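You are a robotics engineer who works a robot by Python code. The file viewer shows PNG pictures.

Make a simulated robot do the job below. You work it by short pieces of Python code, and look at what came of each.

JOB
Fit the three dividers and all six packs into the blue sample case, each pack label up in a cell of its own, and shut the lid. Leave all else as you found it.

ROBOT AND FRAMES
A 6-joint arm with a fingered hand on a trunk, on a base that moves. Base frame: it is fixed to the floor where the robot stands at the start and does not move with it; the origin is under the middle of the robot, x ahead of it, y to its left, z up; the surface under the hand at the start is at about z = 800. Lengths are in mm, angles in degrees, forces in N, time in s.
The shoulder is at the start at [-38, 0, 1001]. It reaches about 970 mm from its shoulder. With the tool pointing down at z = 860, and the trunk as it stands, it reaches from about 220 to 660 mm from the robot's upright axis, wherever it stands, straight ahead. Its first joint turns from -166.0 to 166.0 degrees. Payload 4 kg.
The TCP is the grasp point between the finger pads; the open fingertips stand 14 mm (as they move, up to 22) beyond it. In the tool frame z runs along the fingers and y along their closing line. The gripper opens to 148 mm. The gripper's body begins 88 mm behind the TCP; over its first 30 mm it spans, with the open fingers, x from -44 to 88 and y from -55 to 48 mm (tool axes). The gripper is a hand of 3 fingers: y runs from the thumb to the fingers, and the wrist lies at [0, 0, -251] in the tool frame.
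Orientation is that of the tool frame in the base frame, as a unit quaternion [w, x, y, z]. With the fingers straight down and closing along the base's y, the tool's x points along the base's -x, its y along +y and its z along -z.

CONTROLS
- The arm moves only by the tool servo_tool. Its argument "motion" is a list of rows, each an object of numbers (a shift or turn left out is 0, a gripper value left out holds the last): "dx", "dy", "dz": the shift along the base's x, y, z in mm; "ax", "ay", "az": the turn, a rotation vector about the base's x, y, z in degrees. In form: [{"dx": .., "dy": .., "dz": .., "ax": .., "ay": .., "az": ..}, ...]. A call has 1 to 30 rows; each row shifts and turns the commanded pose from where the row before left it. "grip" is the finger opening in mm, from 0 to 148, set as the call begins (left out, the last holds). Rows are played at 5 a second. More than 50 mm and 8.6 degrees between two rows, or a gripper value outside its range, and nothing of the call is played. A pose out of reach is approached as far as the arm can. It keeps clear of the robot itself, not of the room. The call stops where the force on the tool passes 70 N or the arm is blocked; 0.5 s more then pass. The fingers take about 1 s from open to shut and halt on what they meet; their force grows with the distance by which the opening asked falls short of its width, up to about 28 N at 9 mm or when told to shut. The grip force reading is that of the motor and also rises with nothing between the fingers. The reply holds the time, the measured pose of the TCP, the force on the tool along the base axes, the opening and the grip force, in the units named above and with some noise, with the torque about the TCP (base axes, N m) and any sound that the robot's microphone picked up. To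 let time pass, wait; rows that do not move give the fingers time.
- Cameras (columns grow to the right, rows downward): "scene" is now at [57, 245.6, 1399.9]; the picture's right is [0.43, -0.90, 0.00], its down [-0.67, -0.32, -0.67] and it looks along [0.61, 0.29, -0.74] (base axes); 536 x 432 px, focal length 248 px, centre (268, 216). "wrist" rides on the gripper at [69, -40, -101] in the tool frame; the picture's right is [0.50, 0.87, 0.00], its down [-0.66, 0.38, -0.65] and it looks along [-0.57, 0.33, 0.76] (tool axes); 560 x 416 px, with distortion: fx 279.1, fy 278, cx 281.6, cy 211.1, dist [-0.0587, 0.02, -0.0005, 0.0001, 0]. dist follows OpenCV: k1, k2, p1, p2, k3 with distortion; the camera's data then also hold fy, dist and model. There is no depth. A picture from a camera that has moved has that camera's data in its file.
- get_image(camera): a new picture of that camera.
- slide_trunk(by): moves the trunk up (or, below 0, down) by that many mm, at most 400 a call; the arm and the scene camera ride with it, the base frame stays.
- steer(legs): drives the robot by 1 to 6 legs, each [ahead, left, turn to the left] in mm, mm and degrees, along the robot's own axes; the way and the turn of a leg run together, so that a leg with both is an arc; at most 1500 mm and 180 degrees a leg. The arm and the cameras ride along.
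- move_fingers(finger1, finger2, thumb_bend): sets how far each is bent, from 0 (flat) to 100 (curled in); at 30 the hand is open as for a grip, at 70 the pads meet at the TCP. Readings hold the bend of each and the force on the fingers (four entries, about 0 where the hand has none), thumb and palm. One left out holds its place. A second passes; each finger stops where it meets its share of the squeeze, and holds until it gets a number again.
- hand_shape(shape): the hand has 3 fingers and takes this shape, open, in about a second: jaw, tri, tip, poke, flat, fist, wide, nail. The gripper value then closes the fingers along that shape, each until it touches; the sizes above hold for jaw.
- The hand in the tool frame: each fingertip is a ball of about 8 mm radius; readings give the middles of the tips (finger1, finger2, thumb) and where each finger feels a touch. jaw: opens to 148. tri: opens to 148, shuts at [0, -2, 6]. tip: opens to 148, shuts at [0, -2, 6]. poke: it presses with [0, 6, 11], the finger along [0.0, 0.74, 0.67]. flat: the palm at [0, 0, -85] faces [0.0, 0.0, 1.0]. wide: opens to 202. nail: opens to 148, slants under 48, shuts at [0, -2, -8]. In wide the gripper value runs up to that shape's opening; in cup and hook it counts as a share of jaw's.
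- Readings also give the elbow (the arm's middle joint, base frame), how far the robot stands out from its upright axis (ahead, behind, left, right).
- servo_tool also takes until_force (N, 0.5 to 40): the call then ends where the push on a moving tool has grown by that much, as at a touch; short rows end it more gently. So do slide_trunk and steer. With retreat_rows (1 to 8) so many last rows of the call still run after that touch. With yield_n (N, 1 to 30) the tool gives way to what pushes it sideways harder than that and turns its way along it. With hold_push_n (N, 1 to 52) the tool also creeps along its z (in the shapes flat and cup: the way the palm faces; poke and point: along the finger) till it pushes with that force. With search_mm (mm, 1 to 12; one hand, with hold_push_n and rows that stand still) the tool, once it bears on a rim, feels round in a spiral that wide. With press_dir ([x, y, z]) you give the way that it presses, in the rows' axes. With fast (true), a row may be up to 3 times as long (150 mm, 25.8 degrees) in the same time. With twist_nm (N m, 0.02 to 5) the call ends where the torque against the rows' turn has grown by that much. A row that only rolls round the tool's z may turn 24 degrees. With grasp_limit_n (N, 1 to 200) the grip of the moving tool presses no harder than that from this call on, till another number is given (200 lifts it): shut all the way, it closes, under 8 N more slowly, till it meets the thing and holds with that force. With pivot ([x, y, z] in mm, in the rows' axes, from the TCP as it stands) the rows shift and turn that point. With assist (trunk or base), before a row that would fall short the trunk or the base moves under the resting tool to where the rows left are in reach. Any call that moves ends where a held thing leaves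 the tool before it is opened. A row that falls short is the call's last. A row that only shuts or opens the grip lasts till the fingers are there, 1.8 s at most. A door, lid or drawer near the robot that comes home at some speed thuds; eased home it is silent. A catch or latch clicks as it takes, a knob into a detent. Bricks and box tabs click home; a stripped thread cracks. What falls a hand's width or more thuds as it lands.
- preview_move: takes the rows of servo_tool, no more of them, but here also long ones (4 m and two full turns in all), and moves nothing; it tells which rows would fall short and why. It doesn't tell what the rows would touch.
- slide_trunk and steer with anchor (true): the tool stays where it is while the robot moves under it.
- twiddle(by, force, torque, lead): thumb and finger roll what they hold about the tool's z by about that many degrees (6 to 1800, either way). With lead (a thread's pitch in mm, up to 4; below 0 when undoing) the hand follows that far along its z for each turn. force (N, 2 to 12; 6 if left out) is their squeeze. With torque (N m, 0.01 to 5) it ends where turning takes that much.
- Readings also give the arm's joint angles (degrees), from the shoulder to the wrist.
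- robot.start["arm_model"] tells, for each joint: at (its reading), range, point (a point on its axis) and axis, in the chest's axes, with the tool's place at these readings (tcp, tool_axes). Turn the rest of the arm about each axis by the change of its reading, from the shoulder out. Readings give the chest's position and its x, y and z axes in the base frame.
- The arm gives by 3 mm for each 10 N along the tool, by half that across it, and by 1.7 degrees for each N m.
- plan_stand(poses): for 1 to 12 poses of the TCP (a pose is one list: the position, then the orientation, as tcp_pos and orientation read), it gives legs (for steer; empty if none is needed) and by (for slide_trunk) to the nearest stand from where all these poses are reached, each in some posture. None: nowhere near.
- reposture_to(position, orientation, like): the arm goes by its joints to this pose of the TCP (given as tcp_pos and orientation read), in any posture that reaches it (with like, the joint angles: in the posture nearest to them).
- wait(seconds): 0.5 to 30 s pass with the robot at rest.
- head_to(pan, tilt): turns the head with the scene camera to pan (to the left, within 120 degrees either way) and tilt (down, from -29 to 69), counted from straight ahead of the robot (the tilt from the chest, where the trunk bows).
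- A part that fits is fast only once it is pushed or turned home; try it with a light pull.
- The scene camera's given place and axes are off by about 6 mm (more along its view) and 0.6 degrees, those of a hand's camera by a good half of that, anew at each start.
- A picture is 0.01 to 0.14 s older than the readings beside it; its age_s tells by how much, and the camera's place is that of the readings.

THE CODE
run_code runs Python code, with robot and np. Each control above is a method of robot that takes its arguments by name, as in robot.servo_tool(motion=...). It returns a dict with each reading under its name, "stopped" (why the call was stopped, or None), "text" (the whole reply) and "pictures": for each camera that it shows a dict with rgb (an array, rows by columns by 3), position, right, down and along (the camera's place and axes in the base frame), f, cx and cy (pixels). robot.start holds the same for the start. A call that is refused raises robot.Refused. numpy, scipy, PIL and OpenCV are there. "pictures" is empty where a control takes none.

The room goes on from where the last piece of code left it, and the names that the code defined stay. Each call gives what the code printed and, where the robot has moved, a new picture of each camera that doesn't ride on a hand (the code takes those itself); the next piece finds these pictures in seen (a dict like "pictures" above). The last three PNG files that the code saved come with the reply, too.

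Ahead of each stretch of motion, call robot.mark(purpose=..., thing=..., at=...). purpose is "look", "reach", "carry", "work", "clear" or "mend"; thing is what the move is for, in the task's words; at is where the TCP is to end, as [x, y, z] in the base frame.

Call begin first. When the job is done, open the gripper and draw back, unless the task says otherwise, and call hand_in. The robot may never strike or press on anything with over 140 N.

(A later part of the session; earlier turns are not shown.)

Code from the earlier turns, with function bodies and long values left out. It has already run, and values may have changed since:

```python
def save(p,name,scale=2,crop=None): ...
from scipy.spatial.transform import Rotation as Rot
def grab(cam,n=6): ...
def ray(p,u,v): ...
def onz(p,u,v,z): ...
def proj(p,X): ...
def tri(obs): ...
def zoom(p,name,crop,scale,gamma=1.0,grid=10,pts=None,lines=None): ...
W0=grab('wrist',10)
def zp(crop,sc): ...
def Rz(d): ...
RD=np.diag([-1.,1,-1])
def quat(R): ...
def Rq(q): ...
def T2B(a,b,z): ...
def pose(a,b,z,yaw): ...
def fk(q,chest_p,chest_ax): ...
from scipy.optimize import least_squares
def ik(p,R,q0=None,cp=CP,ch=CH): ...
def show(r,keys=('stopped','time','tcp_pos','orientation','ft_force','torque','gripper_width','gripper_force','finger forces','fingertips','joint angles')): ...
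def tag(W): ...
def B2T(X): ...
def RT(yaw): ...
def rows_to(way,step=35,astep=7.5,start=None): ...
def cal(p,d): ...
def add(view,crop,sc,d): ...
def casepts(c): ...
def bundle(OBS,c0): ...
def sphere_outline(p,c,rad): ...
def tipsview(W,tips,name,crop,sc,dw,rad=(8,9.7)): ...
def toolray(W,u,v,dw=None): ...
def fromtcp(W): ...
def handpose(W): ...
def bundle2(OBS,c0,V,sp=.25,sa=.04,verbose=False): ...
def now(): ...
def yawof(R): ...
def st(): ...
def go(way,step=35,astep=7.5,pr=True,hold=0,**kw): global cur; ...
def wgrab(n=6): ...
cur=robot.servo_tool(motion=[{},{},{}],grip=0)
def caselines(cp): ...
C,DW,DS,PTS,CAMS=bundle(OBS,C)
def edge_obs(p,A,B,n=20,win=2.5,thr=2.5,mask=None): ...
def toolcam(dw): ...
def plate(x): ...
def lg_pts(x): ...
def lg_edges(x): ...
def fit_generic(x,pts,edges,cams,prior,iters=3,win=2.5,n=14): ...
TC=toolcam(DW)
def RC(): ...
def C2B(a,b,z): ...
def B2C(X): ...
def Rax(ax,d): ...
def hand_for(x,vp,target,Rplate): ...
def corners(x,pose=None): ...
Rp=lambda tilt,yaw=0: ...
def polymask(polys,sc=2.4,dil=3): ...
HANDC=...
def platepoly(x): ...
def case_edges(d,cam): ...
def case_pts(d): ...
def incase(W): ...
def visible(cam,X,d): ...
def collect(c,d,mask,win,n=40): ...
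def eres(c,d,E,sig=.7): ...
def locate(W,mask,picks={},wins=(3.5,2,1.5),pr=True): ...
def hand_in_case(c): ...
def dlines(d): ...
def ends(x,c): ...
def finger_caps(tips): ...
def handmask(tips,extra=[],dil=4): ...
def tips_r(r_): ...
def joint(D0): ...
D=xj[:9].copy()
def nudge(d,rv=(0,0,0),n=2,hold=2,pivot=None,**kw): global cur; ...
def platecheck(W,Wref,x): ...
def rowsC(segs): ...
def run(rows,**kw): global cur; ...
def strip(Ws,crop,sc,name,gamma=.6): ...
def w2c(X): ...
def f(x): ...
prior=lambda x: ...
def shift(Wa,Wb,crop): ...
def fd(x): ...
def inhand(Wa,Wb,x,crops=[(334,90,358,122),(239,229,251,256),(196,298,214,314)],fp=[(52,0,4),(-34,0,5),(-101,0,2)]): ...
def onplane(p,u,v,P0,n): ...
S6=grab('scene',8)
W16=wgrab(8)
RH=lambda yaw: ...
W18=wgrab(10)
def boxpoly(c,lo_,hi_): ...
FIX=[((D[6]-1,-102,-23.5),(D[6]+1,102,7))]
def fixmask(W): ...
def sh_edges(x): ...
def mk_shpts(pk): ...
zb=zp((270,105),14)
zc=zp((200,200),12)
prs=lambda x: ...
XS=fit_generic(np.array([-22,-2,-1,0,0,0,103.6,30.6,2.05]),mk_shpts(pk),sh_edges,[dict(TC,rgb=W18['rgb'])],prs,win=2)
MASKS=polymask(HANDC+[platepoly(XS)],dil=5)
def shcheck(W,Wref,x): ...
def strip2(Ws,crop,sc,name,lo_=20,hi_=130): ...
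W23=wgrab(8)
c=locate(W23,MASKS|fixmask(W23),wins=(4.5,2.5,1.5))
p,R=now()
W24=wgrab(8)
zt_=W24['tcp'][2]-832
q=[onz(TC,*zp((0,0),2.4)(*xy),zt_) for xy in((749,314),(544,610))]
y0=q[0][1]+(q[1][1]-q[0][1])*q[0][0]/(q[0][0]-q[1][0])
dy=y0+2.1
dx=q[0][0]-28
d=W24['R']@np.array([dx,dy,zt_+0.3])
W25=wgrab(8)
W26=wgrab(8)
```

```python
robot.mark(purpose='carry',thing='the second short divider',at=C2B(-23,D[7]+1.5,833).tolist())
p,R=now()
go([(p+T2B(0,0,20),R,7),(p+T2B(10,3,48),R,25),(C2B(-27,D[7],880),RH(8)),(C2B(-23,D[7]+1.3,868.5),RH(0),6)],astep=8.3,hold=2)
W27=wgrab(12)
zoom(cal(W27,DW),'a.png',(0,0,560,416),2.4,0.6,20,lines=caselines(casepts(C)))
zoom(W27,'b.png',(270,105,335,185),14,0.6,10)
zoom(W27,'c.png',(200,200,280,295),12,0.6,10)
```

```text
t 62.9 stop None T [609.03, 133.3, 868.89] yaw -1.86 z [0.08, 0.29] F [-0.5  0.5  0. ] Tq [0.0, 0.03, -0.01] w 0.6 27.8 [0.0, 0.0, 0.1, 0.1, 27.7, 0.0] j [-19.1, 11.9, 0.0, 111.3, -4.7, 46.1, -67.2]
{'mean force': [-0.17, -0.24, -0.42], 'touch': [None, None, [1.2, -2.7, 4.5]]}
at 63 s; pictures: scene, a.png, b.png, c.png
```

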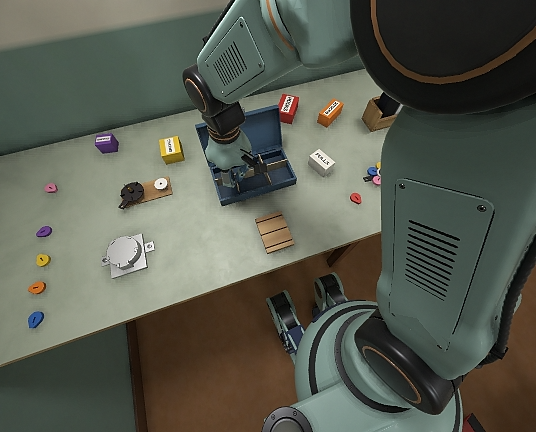

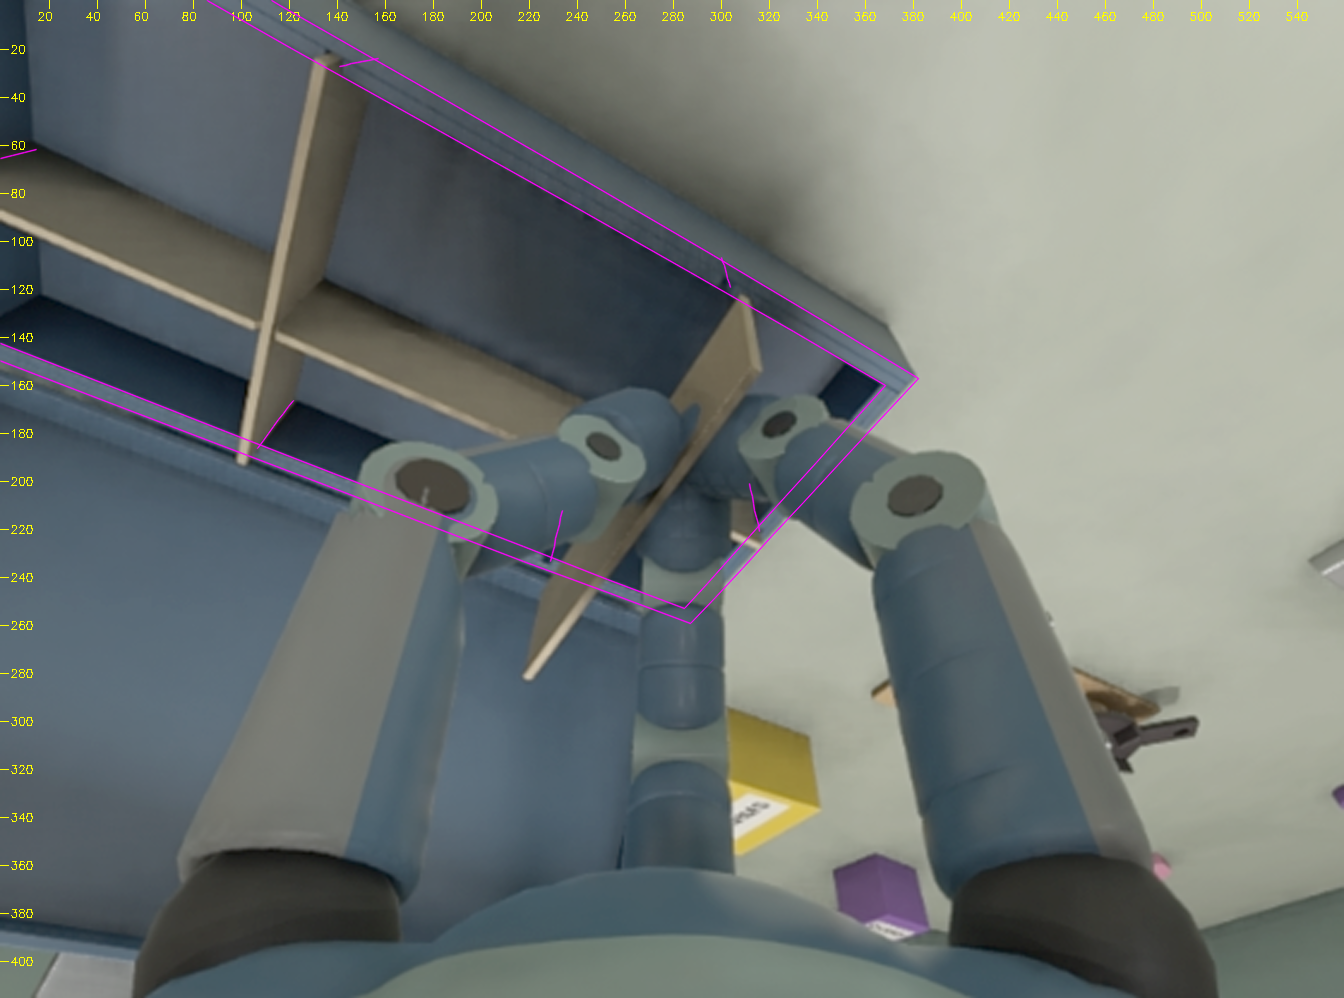

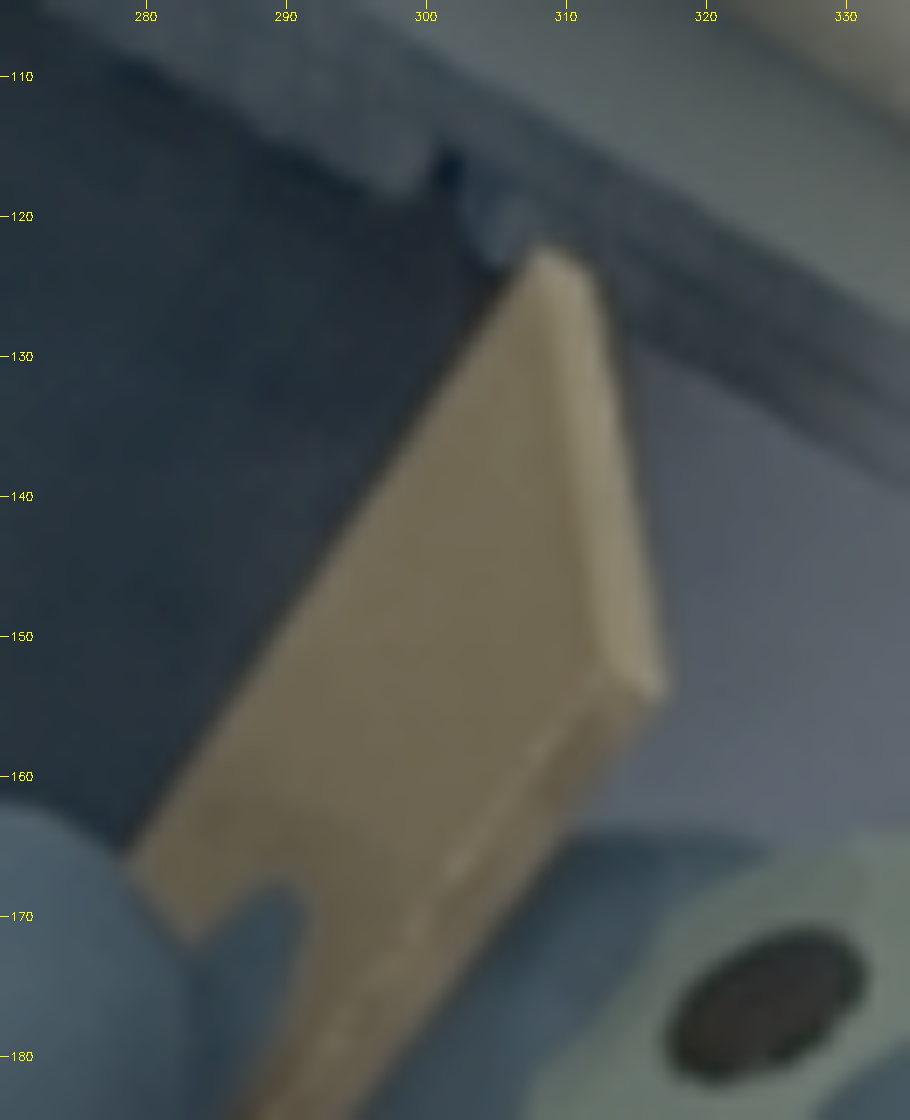

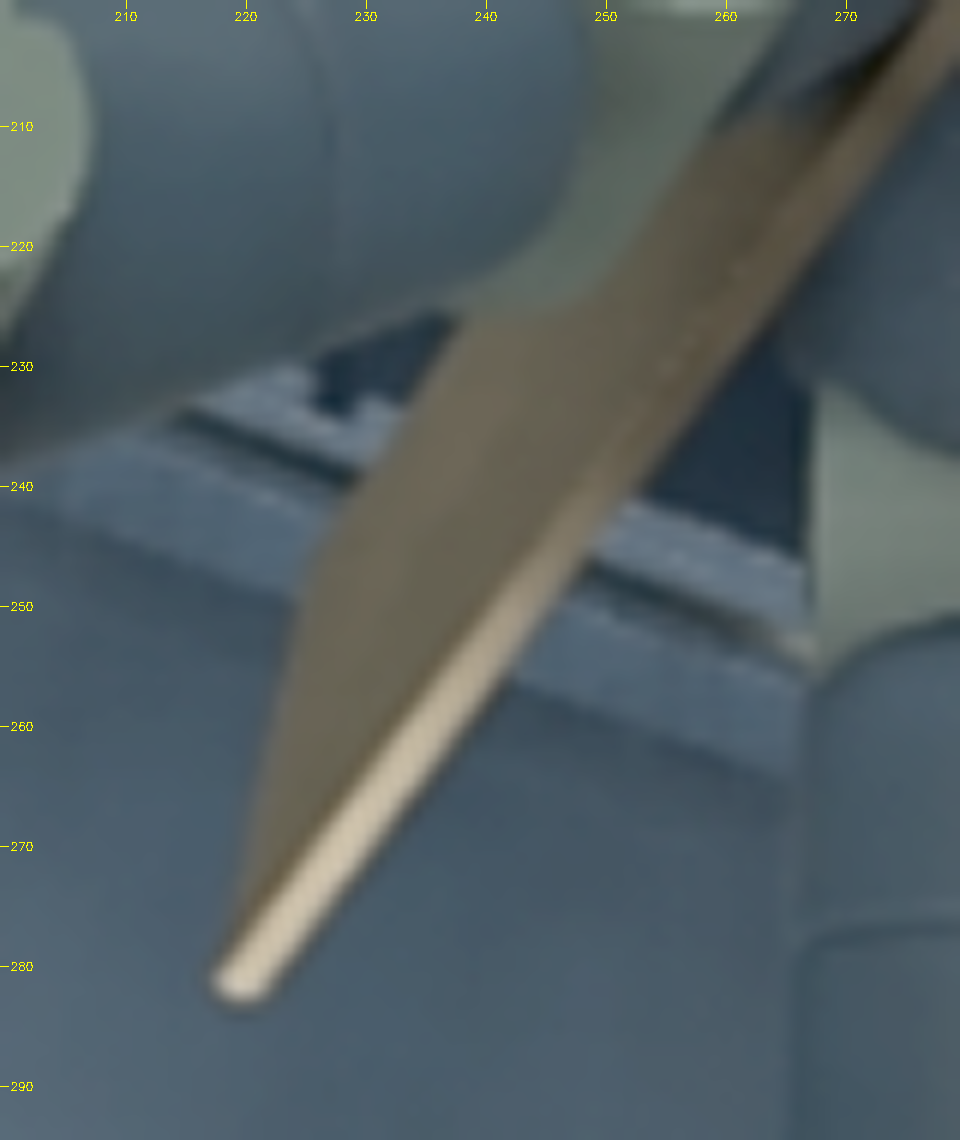

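```python
pk=[zb(610,672),zb(667,692),zb(541,243),zb(590,268),zc(214,988),zc(256,1003),zc(312,560)]
prs=lambda x:np.r_[(x[6]-XS[6])/.03,(x[7]-XS[7])/.1,(x[8]-2.1)/.05,x[3]/3,(x[4]-0.3)/.35,(x[2]+1.1)/.8]
XS2=fit_generic(XS+[0,1,-.5,0,0,0,0,0,0],mk_shpts(pk),sh_edges,[dict(TC,rgb=W27['rgb'])],prs,win=2)
MASKS2=polymask(HANDC+[platepoly(XS2)],dil=5)
c=locate(W27,MASKS2|fixmask(W27),wins=(4.5,2.5,1.5));print(ends(XS2,c),D[7])
ph,Rh=hand_in_case(c);Q=Rh@Rot.from_rotvec(np.radians(XS2[3:6])).as_matrix();print('plate down',np.round(np.degrees(Q[:2,2]),2).tolist())
def groove(s,g): return [[s*a_,g+b_,0] for a_,b_ in((49.2,-1.4),(52.1,-1.4),(52.1,1.4),(49.2,1.4))]
W27e=dict(c,rgb=np.clip((c['rgb'].astype(float)-10)*2.3,0,255).astype(np.uint8))
zoom(W27e,'a.png',(285,105,325,135),22,1,10,lines=[groove(-1,D[7])])
zoom(W27e,'b.png',(210,220,250,250),22,1,10,lines=[groove(1,D[7])])
```

```text
x [-22.53, -1.38, -2.2, -0.75, -0.01, 0.12, 103.59, 30.45, 2.11] 
sd [0.21, 0.14, 0.39, 0.17, 0.23, 0.09, 0.03, 0.1, 0.04] rms 0.47719951014745726 121
loc [0.76, 0.27, -0.11, -0.01, 0.09, -0.09] n 94 rms 0.36 [(0, 24, 0.05), (5, 14, 0.01), (6, 11, -0.37), (7, 5, 0.05), (8, 13, 0.14), (9, 4, -0.08), (10, 14, 0.07), (11, 3, 0.02)]
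[[48.51, 52.85, 14.1], [-55.08, 52.58, 13.95]] 52.04363897466845
plate down [0.08, 1.05]
at 63 s; pictures: a.png, b.png
```

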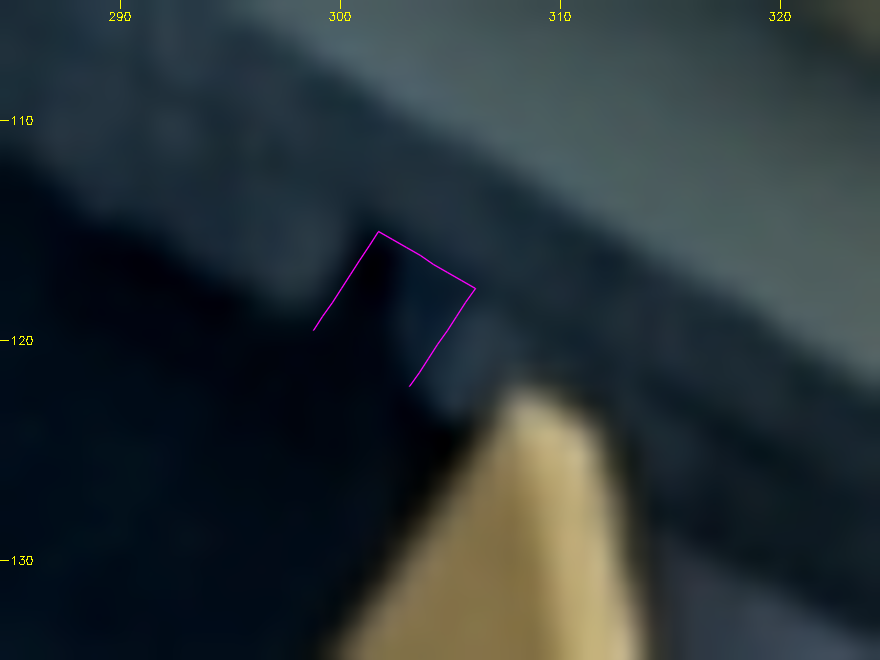

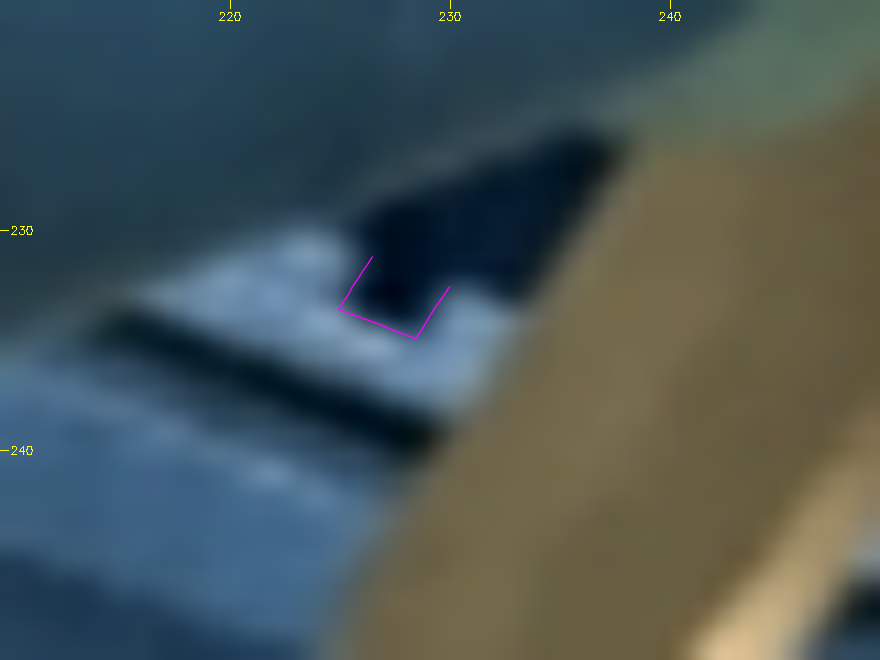

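```python
robot.mark(purpose='work',thing='the second short divider into its grooves',at=C2B(-22,D[7]+1.5,831).tolist())
e=np.array(ends(XS2,c));piv=e.mean(0)-ph
run(rowsC([([3.45,-.7,-4.5],[-.7,0,-.1],3),([0,0,0],[0,0,0],1),([0,0,-7.5],[0,0,0],6),([0,0,0],[0,0,0],2)]),pivot=(RC()@piv).tolist(),until_force=2.5)
def look2(prev):
    global c
    W=wgrab(12);c=locate(W,MASKS2|fixmask(W),wins=(4.5,2.5,1.5));print(ends(XS2,c),shcheck(W,W27,XS2))
    ph,Rh=hand_in_case(c);F=plate(XS2);L,h,t=XS2[6:9]
    We=dict(c,rgb=np.clip((c['rgb'].astype(float)-10)*2.0,0,255).astype(np.uint8))
    z0=ends(XS2,c)
    zoom(We,'a.png',(288,108,328,140),22,1,10,lines=[np.array(groove(-1,D[7]))+[0,0,max(0,z0[1][2])]])
    zoom(We,'b.png',(210,225,250,257),22,1,10,lines=[np.array(groove(1,D[7]))+[0,0,max(0,z0[0][2])]])
    return W
W28=look2(W27)
```

```text
t 65.5 stop None T [612.67, 133.26, 856.55] yaw -1.70 z [0.36, -0.3] F [ 0.4 -0.8  0.1] Tq [0.04, 0.03, -0.03] w 0.6 28.5 [0.0, 0.0, 0.1, 0.1, 27.7, 0.0] j [-19.1, 13.4, 0.0, 111.2, -5.9, 44.6, -66.2]
{'mean force': [0.03, 0.18, 0.06], 'touch': [None, None, [-0.2, -2.1, 4.7]]}
loc [0.26, 0.82, -0.64, 0.04, 0.01, -0.06] n 82 rms 0.37 [(0, 23, 0.05), (5, 3, 0.09), (6, 11, -0.44), (7, 6, -0.06), (8, 12, 0.15), (9, 3, -0.11), (10, 13, 0.1), (11, 5, -0.01)]
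[[52.61, 52.13, 2.83], [-50.98, 51.72, 2.17]] [0.0, 0.11, 0.02, -0.01, -0.02, -0.03, 0.07, -0.12]
at 66 s; pictures: scene, a.png, b.png
```

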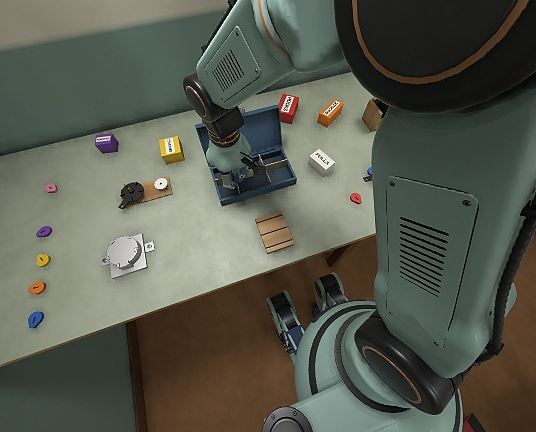

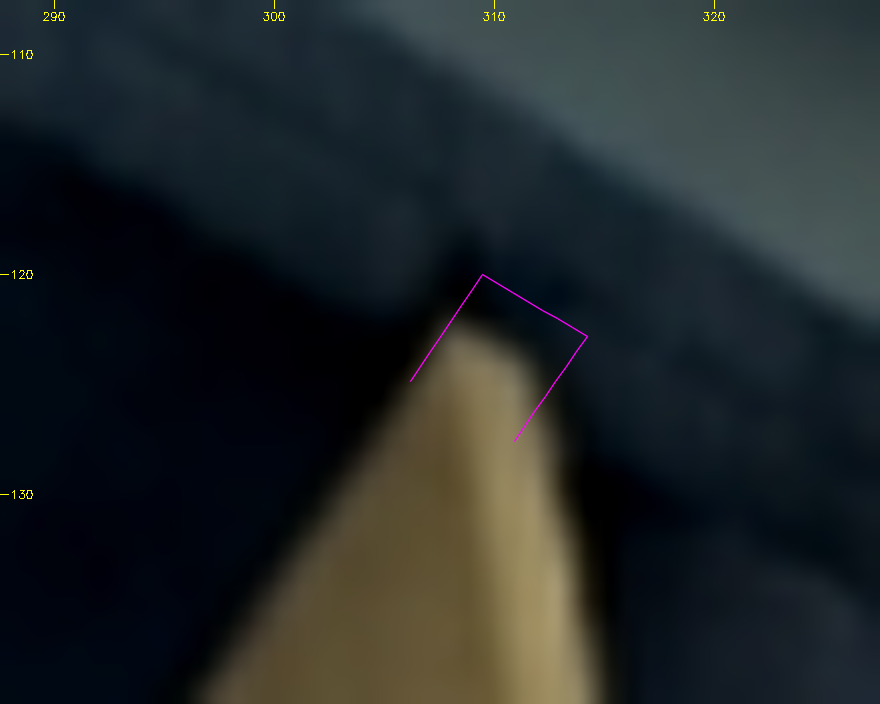

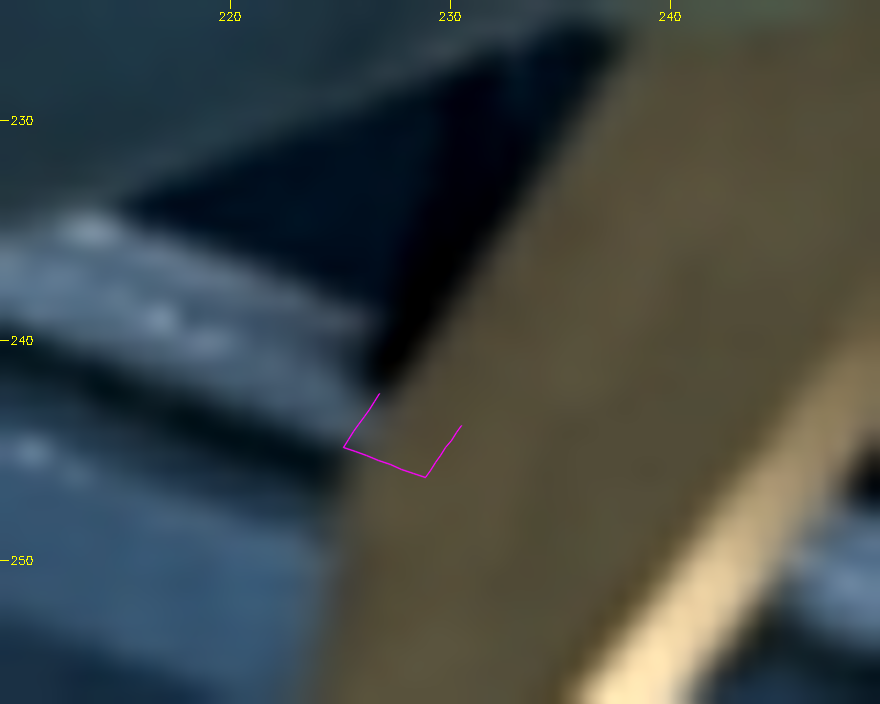

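```python
run(rowsC([([-.6,.2,-.6],[0,0,0],2),([0,0,-5.6],[0,0,0],7),([0,0,0],[0,0,0],2)]),until_force=2.5)
W29=look2(W28);ck=shcheck(W29,W27,XS2);e=np.array(ends(XS2,c))
if cur['stopped'] is None and max(abs(v) for v in ck[:7] if v is not None)<.6 and e[:,2].max()<-2.3:
    run(rowsC([([0,0,-15],[0,0,0],5),([0,0,-8],[0,0,0],8),([0,0,0],[0,0,0],2)]),until_force=5)
    W30=look2(W29)
    zoom(W30,'c.png',(0,0,560,416),2.4,0.55,20)
```

```text
t 67.9 stop None T [613.43, 132.18, 850.24] yaw -1.74 z [0.36, -0.31] F [-0.3  0.  -0.3] Tq [-0.01, 0.0, -0.02] w 0.6 28.1 [0.0, 0.1, 0.0, 0.0, 27.4, 0.0] j [-19.1, 14.0, 0.0, 111.7, -5.9, 43.6, -66.2]
{'mean force': [-0.06, 0.12, -0.09], 'touch': [None, None, [0.2, -1.7, 5.7]]}
loc [1.87, -0.2, -0.6, 0.03, 0.0, -0.13] n 76 rms 0.49 [(0, 23, -0.01), (6, 14, -0.26), (7, 4, -0.01), (8, 12, 0.22), (9, 1, -0.0), (10, 13, 0.1), (11, 3, 0.04)]
[[52.0, 52.07, -4.13], [-51.58, 51.65, -4.85]] [0.16, 0.26, -4.38, 0.12, -0.09, -0.13, 0.02, -0.18]
at 68 s; pictures: scene, a.png, b.png
```

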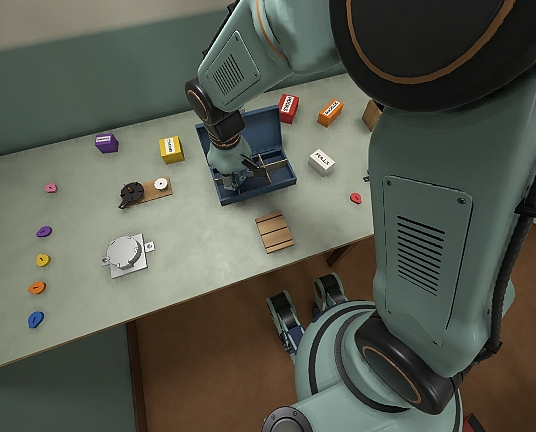

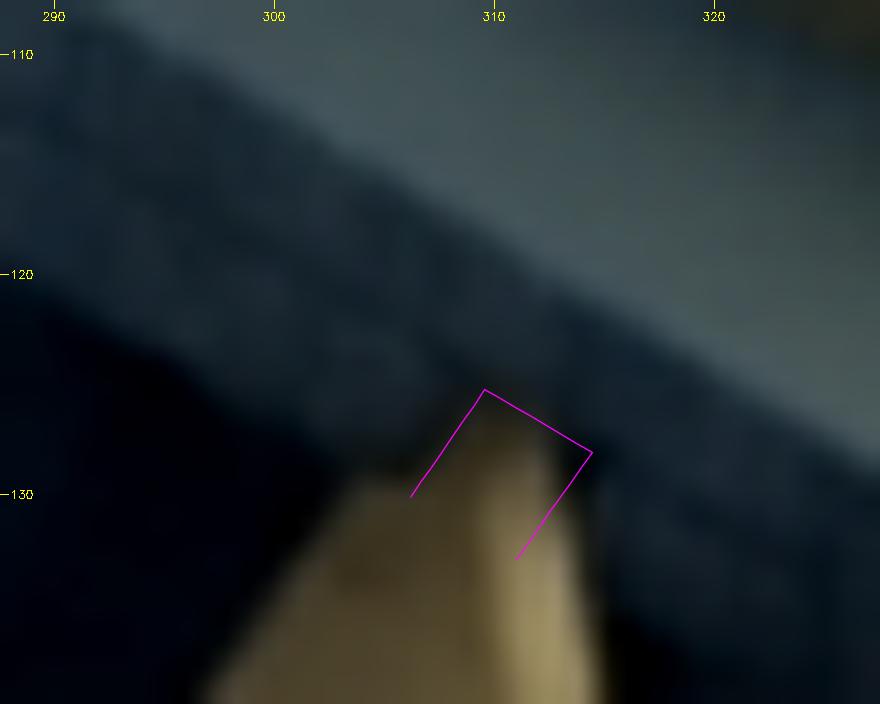

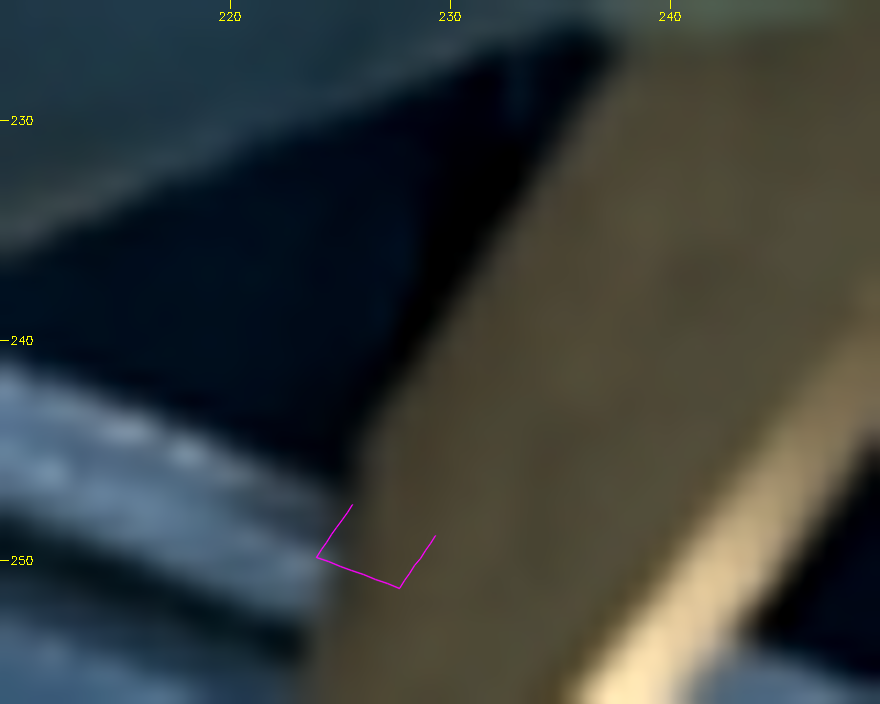

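```python
run(rowsC([([0,.1,-14],[0,0,0],5),([0,0,-8],[0,0,0],8),([0,0,0],[0,0,0],2)]),until_force=5)
W30=wgrab(8);c=locate(W30,MASKS2|fixmask(W30),wins=(4.5,2.5,1.5));print(ends(XS2,c))
zoom(W30,'c.png',(0,0,560,416),2.4,0.55,20)
```

```text
t 71.3 stop stopped in row 14: the force on the tool changed by as much as was asked; the commanded pose now lies on the row's line, as far along as the tool got T [612.52, 133.61, 830.23] yaw -1.77 z [0.33, -0.28] F [-0.4 -0.3  1.8] Tq [0.01, -0.0, 0.0] w 0.6 27.6 [0.0, 0.0, 0.0, 0.0, 28.2, 0.0] j [-19.0, 16.0, 0.0, 112.4, -6.3, 40.8, -65.8]
{'touch': [None, None, [-0.2, -2.8, 5.0]], 'stopped in row 14': "the force on the tool changed by as much as was asked; the commanded pose now lies on the row's line, as far along as the tool got"}
loc [0.75, 0.21, -0.76, -0.06, -0.04, -0.16] n 77 rms 0.48 [(0, 20, 0.03), (6, 14, -0.42), (7, 7, -0.06), (8, 15, 0.19), (9, 5, 0.02), (10, 10, 0.18)]
[[51.99, 52.57, -23.52], [-51.59, 52.2, -24.38]]
at 71 s; pictures: scene, c.png
```

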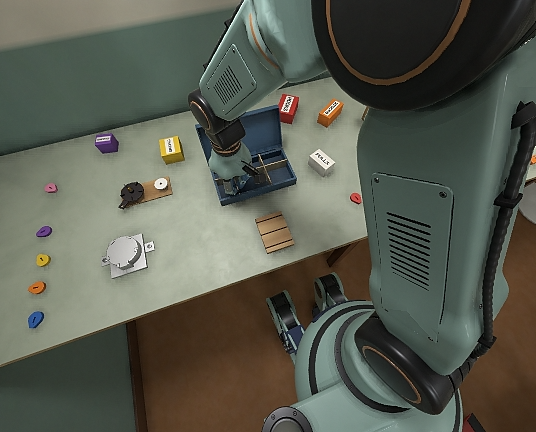

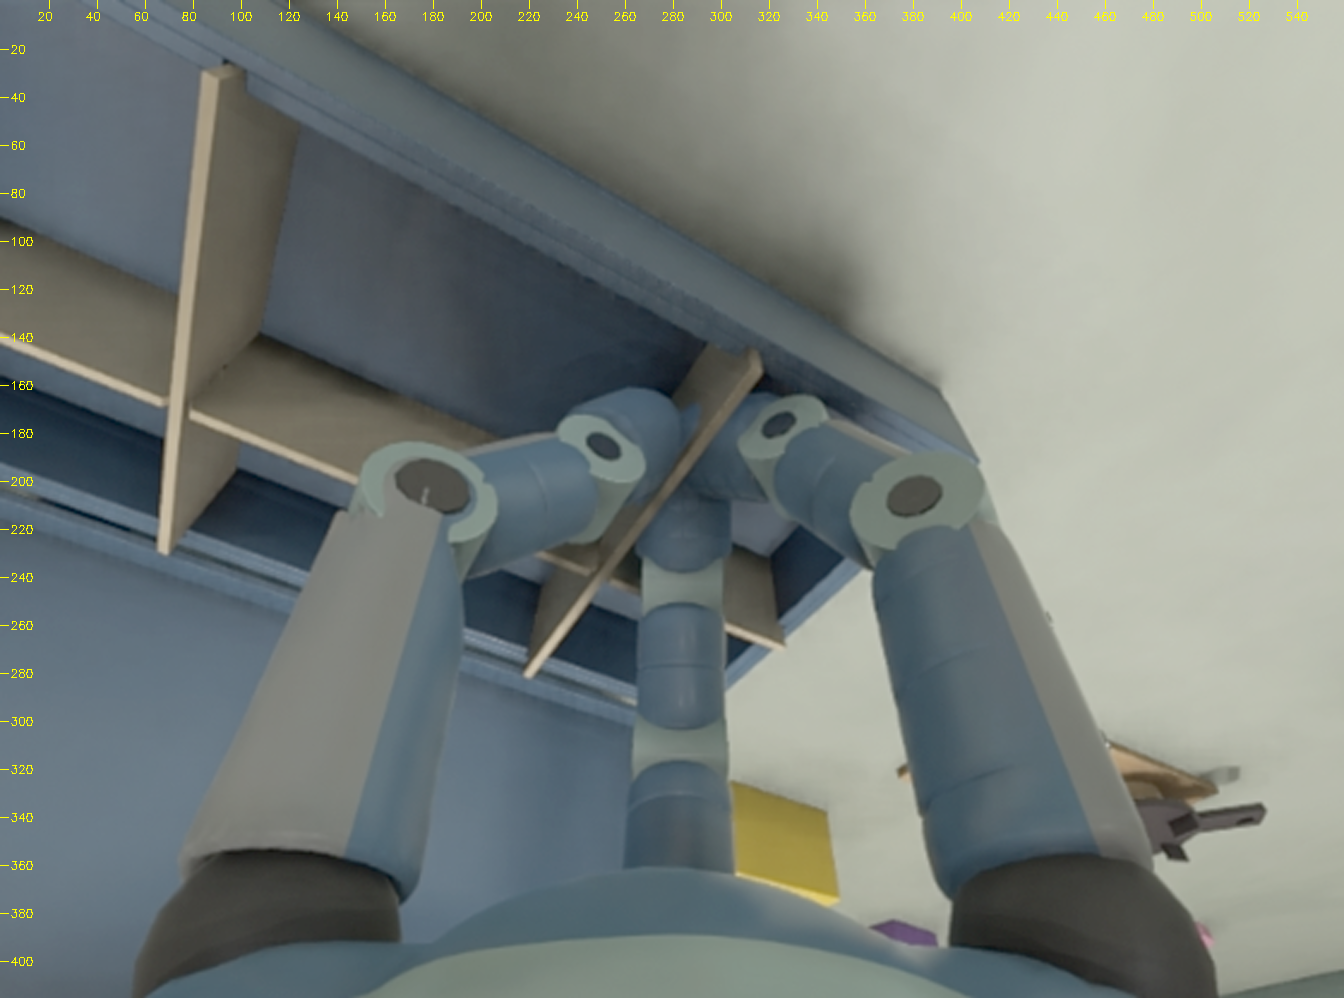

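```python
FIX.append(((-52,D[7]-1,-23.5),(52,D[7]+1,7)))
S7=grab('scene',16)
zoom(S7,'a.png',(270,85,350,185),12,0.8,10)
zoom(S7,'b.png',(90,125,190,170),12,0.8,10)
zoom(W0,'c.png',(125,175,255,330),8,0.8,10)
```

```text
at 71 s; pictures: a.png, b.png, c.png
```

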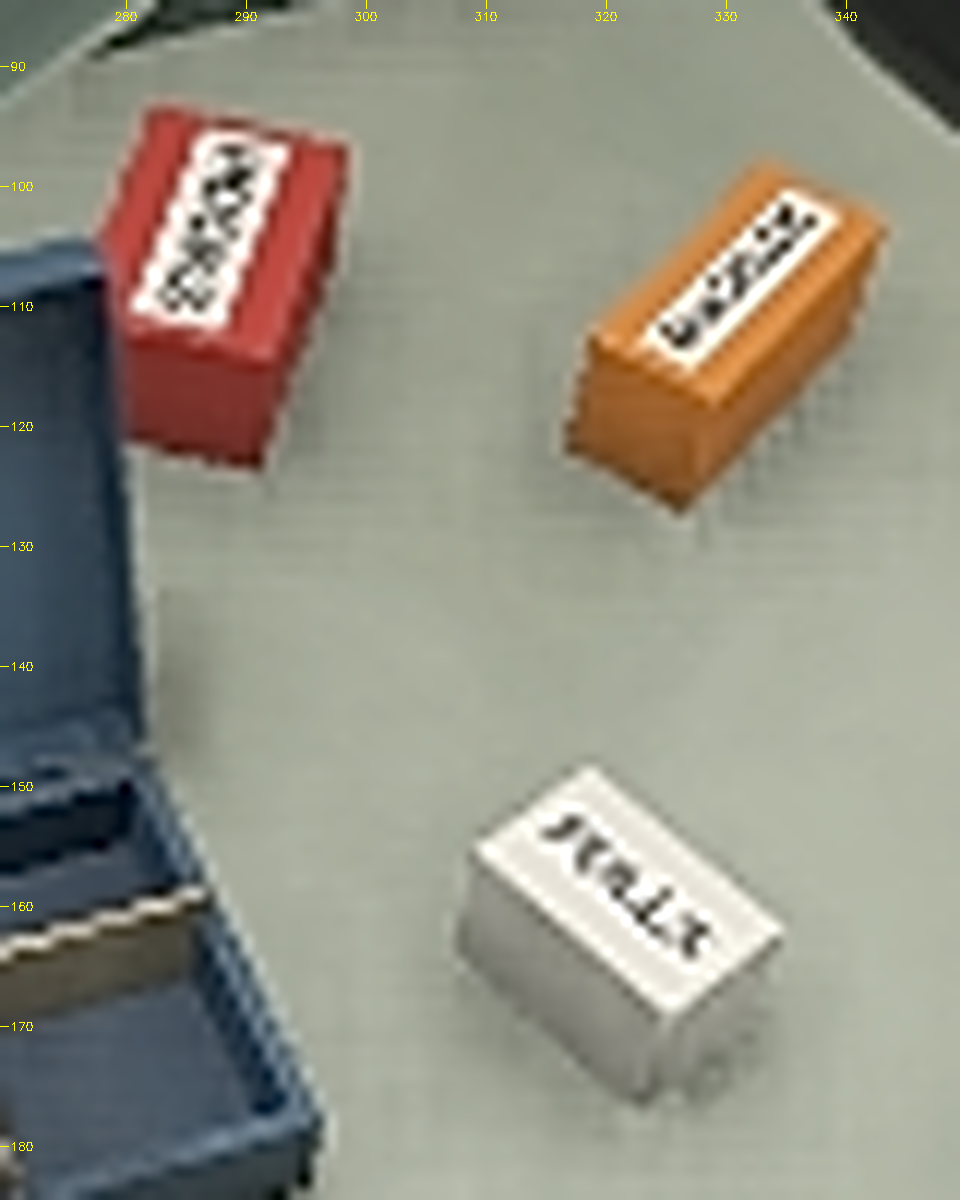

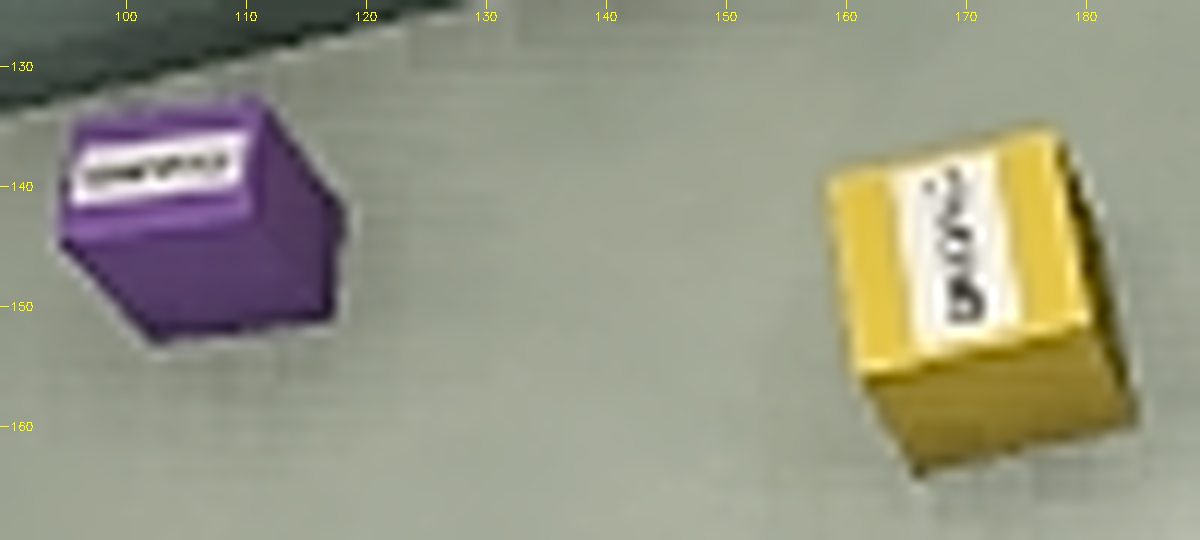

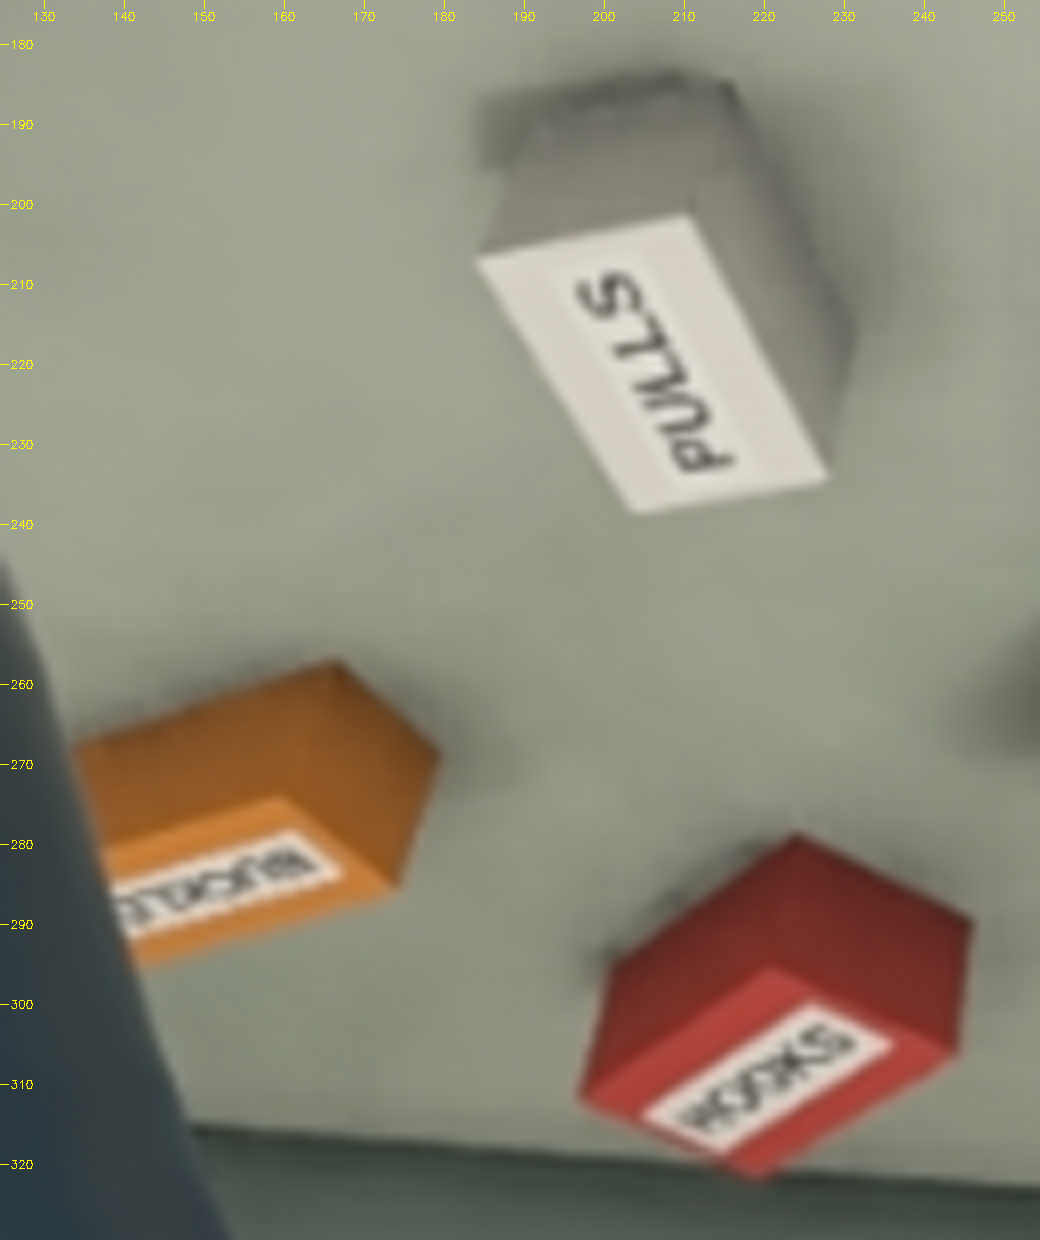

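```python
ZT=799.3
def boxc(x):
    a_,b_,yaw,L,W_,H=x;Q=Rz(yaw)
    return np.array([T2B(*(Q@[sx*L/2,sy*W_/2,0]+[a_,b_,ZT+z])) for z in(H,0) for sx,sy in((1,1),(1,-1),(-1,-1),(-1,1))])
def boxlines(X): return [list(X[[0,1,2,3,0]]),list(X[[4,5,6,7,4]])]+[[X[i],X[i+4]] for i in range(4)]
def fitbox(x0,obs,prior=lambda x:[],pr=True):
    x=np.array(x0,float)
    for it in range(3):
        ids=[]
        for cam,top,uv,sg in obs:
            q=proj(cam,boxc(x));dd=np.linalg.norm(q-uv,axis=1);dd[(4 if top else 0):(8 if top else 4)]=1e9;ids.append(np.argmin(dd))
        f=lambda x:np.r_[np.ravel([(proj(cam,boxc(x)[i])[0]-uv)/sg for (cam,top,uv,sg),i in zip(obs,ids)]),prior(x)]
        s=least_squares(f,x,loss='soft_l1');x=s.x
    if pr: print(np.round(x,1).tolist(),'rms %.2f'%np.sqrt((s.fun**2).mean()),ids)
    return x
def ob(cam,crop,sc,tops,bots=[],sg=.5):
    z=zp(crop,sc);return [(cam,True,np.array(z(*t)),sg) for t in tops]+[(cam,False,np.array(z(*t)),sg) for t in bots]
cS=cal(S7,DS);cW0=CAMS['W0'];cW1=CAMS['W1']
OB={}
OB['white']=ob(cS,(270,85),12,[(588,762),(787,934),(670,1016),(472,850)],[(644,1105),(457,948)])+ob(cW0,(125,175),8,[(475,259),(689,213),(830,480),(634,515)],[(732,82),(857,325)])
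OB['red']=ob(cS,(270,85),12,[(148,105),(353,148),(277,360)],[(260,470)])+ob(cW0,(125,175),8,[(772,966),(578,1100),(755,1184),(960,1054)],[(797,832),(973,921),(611,968)])
OB['orange']=ob(cS,(270,85),12,[(763,157),(890,222),(713,402),(590,340)],[(680,514),(563,448)])+ob(cW0,(125,175),8,[(281,795),(399,887)],[(335,657),(442,754)])
OB['yellow']=ob(cS,(90,125),12,[(826,176),(1057,127),(1090,320),(860,378)],[(917,478),(1140,425)])+ob(cW1,(210,160),6,[(457,409),(638,500),(492,634),(318,557)],[(458,306),(624,394),(327,452)])
OB['purple']=ob(cS,(90,125),12,[(75,118),(262,95),(248,212),(56,240)],[(155,346),(335,320),(346,210)])+ob(cW1,(210,160),6,[(802,833),(892,880),(800,931),(709,882)],[(783,731),(868,778),(698,782)])
PK={}
for k,x0 in{'white':[595,-100,25,61,37,37],'red':[825,-100,-35,81,53,37],'orange':[765,-195,-60,81,37,37],'yellow':[795,265,-5,61,53,37],'purple':[880,440,65,43,37,37]}.items():
    print(k,end=' ');PK[k]=fitbox(x0,OB[k])
for k in('lidL','lidR','latL','latR'): print(k,w2c(PTS[k]))
print(B2T(onz(cal(S6,DS),229.5,109.5,836)))
```

```text
white [600.8, -109.9, 19.2, 60.8, 37.0, 36.5] rms 0.86 [np.int64(1), np.int64(2), np.int64(3), np.int64(0), np.int64(7), np.int64(4), np.int64(2), np.int64(3), np.int64(0), np.int64(1), np.int64(7), np.int64(4)]
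red [828.5, -105.8, -38.3, 80.7, 52.5, 36.1] rms 0.69 [np.int64(0), np.int64(1), np.int64(2), np.int64(6), np.int64(2), np.int64(1), np.int64(0), np.int64(3), np.int64(6), np.int64(7), np.int64(5)]
orange [1222.1, 47.7, -59.4, 82.1, 1065.1, 35.8] rms 10.38 [np.int64(1), np.int64(1), np.int64(2), np.int64(2), np.int64(6), np.int64(6), np.int64(2), np.int64(2), np.int64(6), np.int64(6)]
yellow [797.8, 266.3, -4.9, 61.0, 52.6, 36.3] rms 0.59 [np.int64(0), np.int64(1), np.int64(2), np.int64(3), np.int64(7), np.int64(6), np.int64(2), np.int64(3), np.int64(0), np.int64(1), np.int64(6), np.int64(7), np.int64(5)]
purple [890.8, 436.5, 78.6, 42.6, 37.3, 36.3] rms 0.71 [np.int64(1), np.int64(2), np.int64(3), np.int64(0), np.int64(4), np.int64(7), np.int64(6), np.int64(3), np.int64(0), np.int64(1), np.int64(2), np.int64(7), np.int64(4), np.int64(6)]
lidL [ 96.4 105.8 106.8]
lidR [ 105.8 -106.9  102.7]
latL [113.2  19.4 115.1]
latR [112.5 -19.4 115.7]
[868.8  68.8 836. ]
at 71 s; pictures: none, as the robot has not moved
```

```python
print(B2T(onz(cS,*zp((270,85),12)(740,280),836)))
PK['orange']=fitbox([775,-215,-58,81,37,36.3],OB['orange'],lambda x:(x[3:]-[80.7,37,36.3])/1)
def ikT(a_,b_,z_,yaw,stand,tilt=None):
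    R=Rz(yaw+25-stand[2])@RD
    p=Rz(25-stand[2])@np.array([a_-stand[0],b_-stand[1],z_])
    return ik(p,R)
rb=B2T([*cur['robot x, y, heading'][:2],0]);ST=(rb[0],rb[1],cur['robot x, y, heading'][2]);print(ST)
for k,(a_,b_,yw) in{'white':(601,-110,19),'red':(828,-106,-38),'orange':(*PK['orange'][:2],PK['orange'][2]-180),'yellow':(798,266,-5),'green':(850,55,-90),'purple':(891,436,-12)}.items():
    for z_ in(836,900,990):
        q,e=ikT(a_,b_,z_,yw,ST);print(k,z_,q,round(e,1))
```

```text
[ 762.9 -222.1  836. ]
[763.6, -223.4, -59.4, 80.9, 36.8, 36.0] rms 0.56 [np.int64(0), np.int64(1), np.int64(2), np.int64(3), np.int64(6), np.int64(7), np.int64(2), np.int64(3), np.int64(6), np.int64(7)]
(np.float64(214.01667535207287), np.float64(-1.2659665261932114), 23.9)
white 836 [  14.2   12.9  116.2    4.3   40.  -127.3] 0.0
white 900 [  14.6    6.7  112.8    3.7   49.7 -126.9] 0.0
white 990 [  15.3    0.4  105.     3.3   63.7 -126.6] 0.0
red 836 [  8.5  43.1  58.8   1.8  66.8 -62.1] 0.0
red 900 [  8.7  40.   54.1   1.7  74.7 -62.1] 0.0
red 990 [  8.9  39.2  40.8   1.7  88.9 -61.9] 0.0
orange 836 [ 20.6  38.   70.2   4.5  61.3 125.9] 0.0
orange 900 [ 21.   34.2  66.2   4.3  69.1 126.1] 0.0
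orange 990 [ 21.7  31.6  56.    4.2  81.9 126.4] 0.0
yellow 836 [-25.4  47.6  51.9  -5.1  70.4 -59.4] 0.0
yellow 900 [-25.9  45.   46.4  -5.   78.5 -59.7] 0.0
yellow 990 [-26.6  46.7  28.2  -5.1  95.  -60.4] 0.0
green 836 [-6.1 46.5 52.1 -1.3 70.2  5.3] 0.0
green 900 [-6.2 43.8 46.7 -1.2 78.3  5.3] 0.0
green 990 [-6.4 45.3 28.8 -1.3 94.6  5.1] 0.0
purple 836 [-33.7  69.   12.1  -6.5  73.2 -45.8] 73.1
purple 900 [-34.2  64.4  12.1  -6.6  76.5 -45.8] 78.7
purple 990 [-35.   58.1  12.1  -6.8  79.9 -45.8] 91.9
at 71 s; pictures: none, as the robot has not moved
```

```python
robot.mark(purpose='clear',thing='the second short divider',at=C2B(-22,53,862).tolist())
run([{}],grip=10)
p,R=now()
def grasp_pose(x,psi,cy,z=835.6):
    R=RT(psi);return T2B(x[0],x[1],z)-R[:,1]*cy,R
gp=grasp_pose(PK['white'],PK['white'][2]-90,7.8)
robot.mark(purpose='reach',thing='the white pack',at=gp[0].tolist())
go([(p+[0,0,28],R,14)],pr=False)
go([(p+T2B(-5,-30,58),RH(-8),30),(gp[0]+T2B(0,25,52),RT(-62)),(gp[0]+[0,0,38],gp[1],15)],grip=66,hold=1)
W31=wgrab(8)
zoom(cal(W31,DW),'a.png',(0,0,560,416),2.4,0.7,20,lines=boxlines(boxc(PK['white'])))
S8=grab('scene',10);zoom(S8,'b.png',(180,90,380,230),6,0.8,20);print(cur['fingertips'])
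```

```text
t 72.6 stop None T [612.07, 133.54, 830.07] yaw -1.77 z [0.36, -0.26] F [-0.8 -0.6  0.8] Tq [0.03, -0.03, 0.02] w 8.2 0.1 [0.2, 1.4, 0.0, 0.1, 0.0, 0.0] j [-19.0, 16.0, 0.0, 112.5, -6.3, 40.7, -65.8]
{'mean force': [-0.54, -0.16, 0.83], 'touch': [None, [-29.2, 15.5, -3.8], None]}
t 76.2 stop None T [594.42, -111.81, 871.67] yaw -70.97 z [-0.09, 0.03] F [ 0.6 -0.7  0.5] Tq [-0.0, 0.01, 0.01] w 66.1 0.2 [0.0, 0.0, 0.0, 0.0, 0.0, 0.1] j [15.4, 9.3, 0.0, 114.6, 4.2, 45.5, -38.1]
[[35.9, 19.6, 6.0], [-36.7, 20.4, 5.0], [0.2, -41.5, 6.0]]
at 76 s; pictures: scene, a.png, b.png
```

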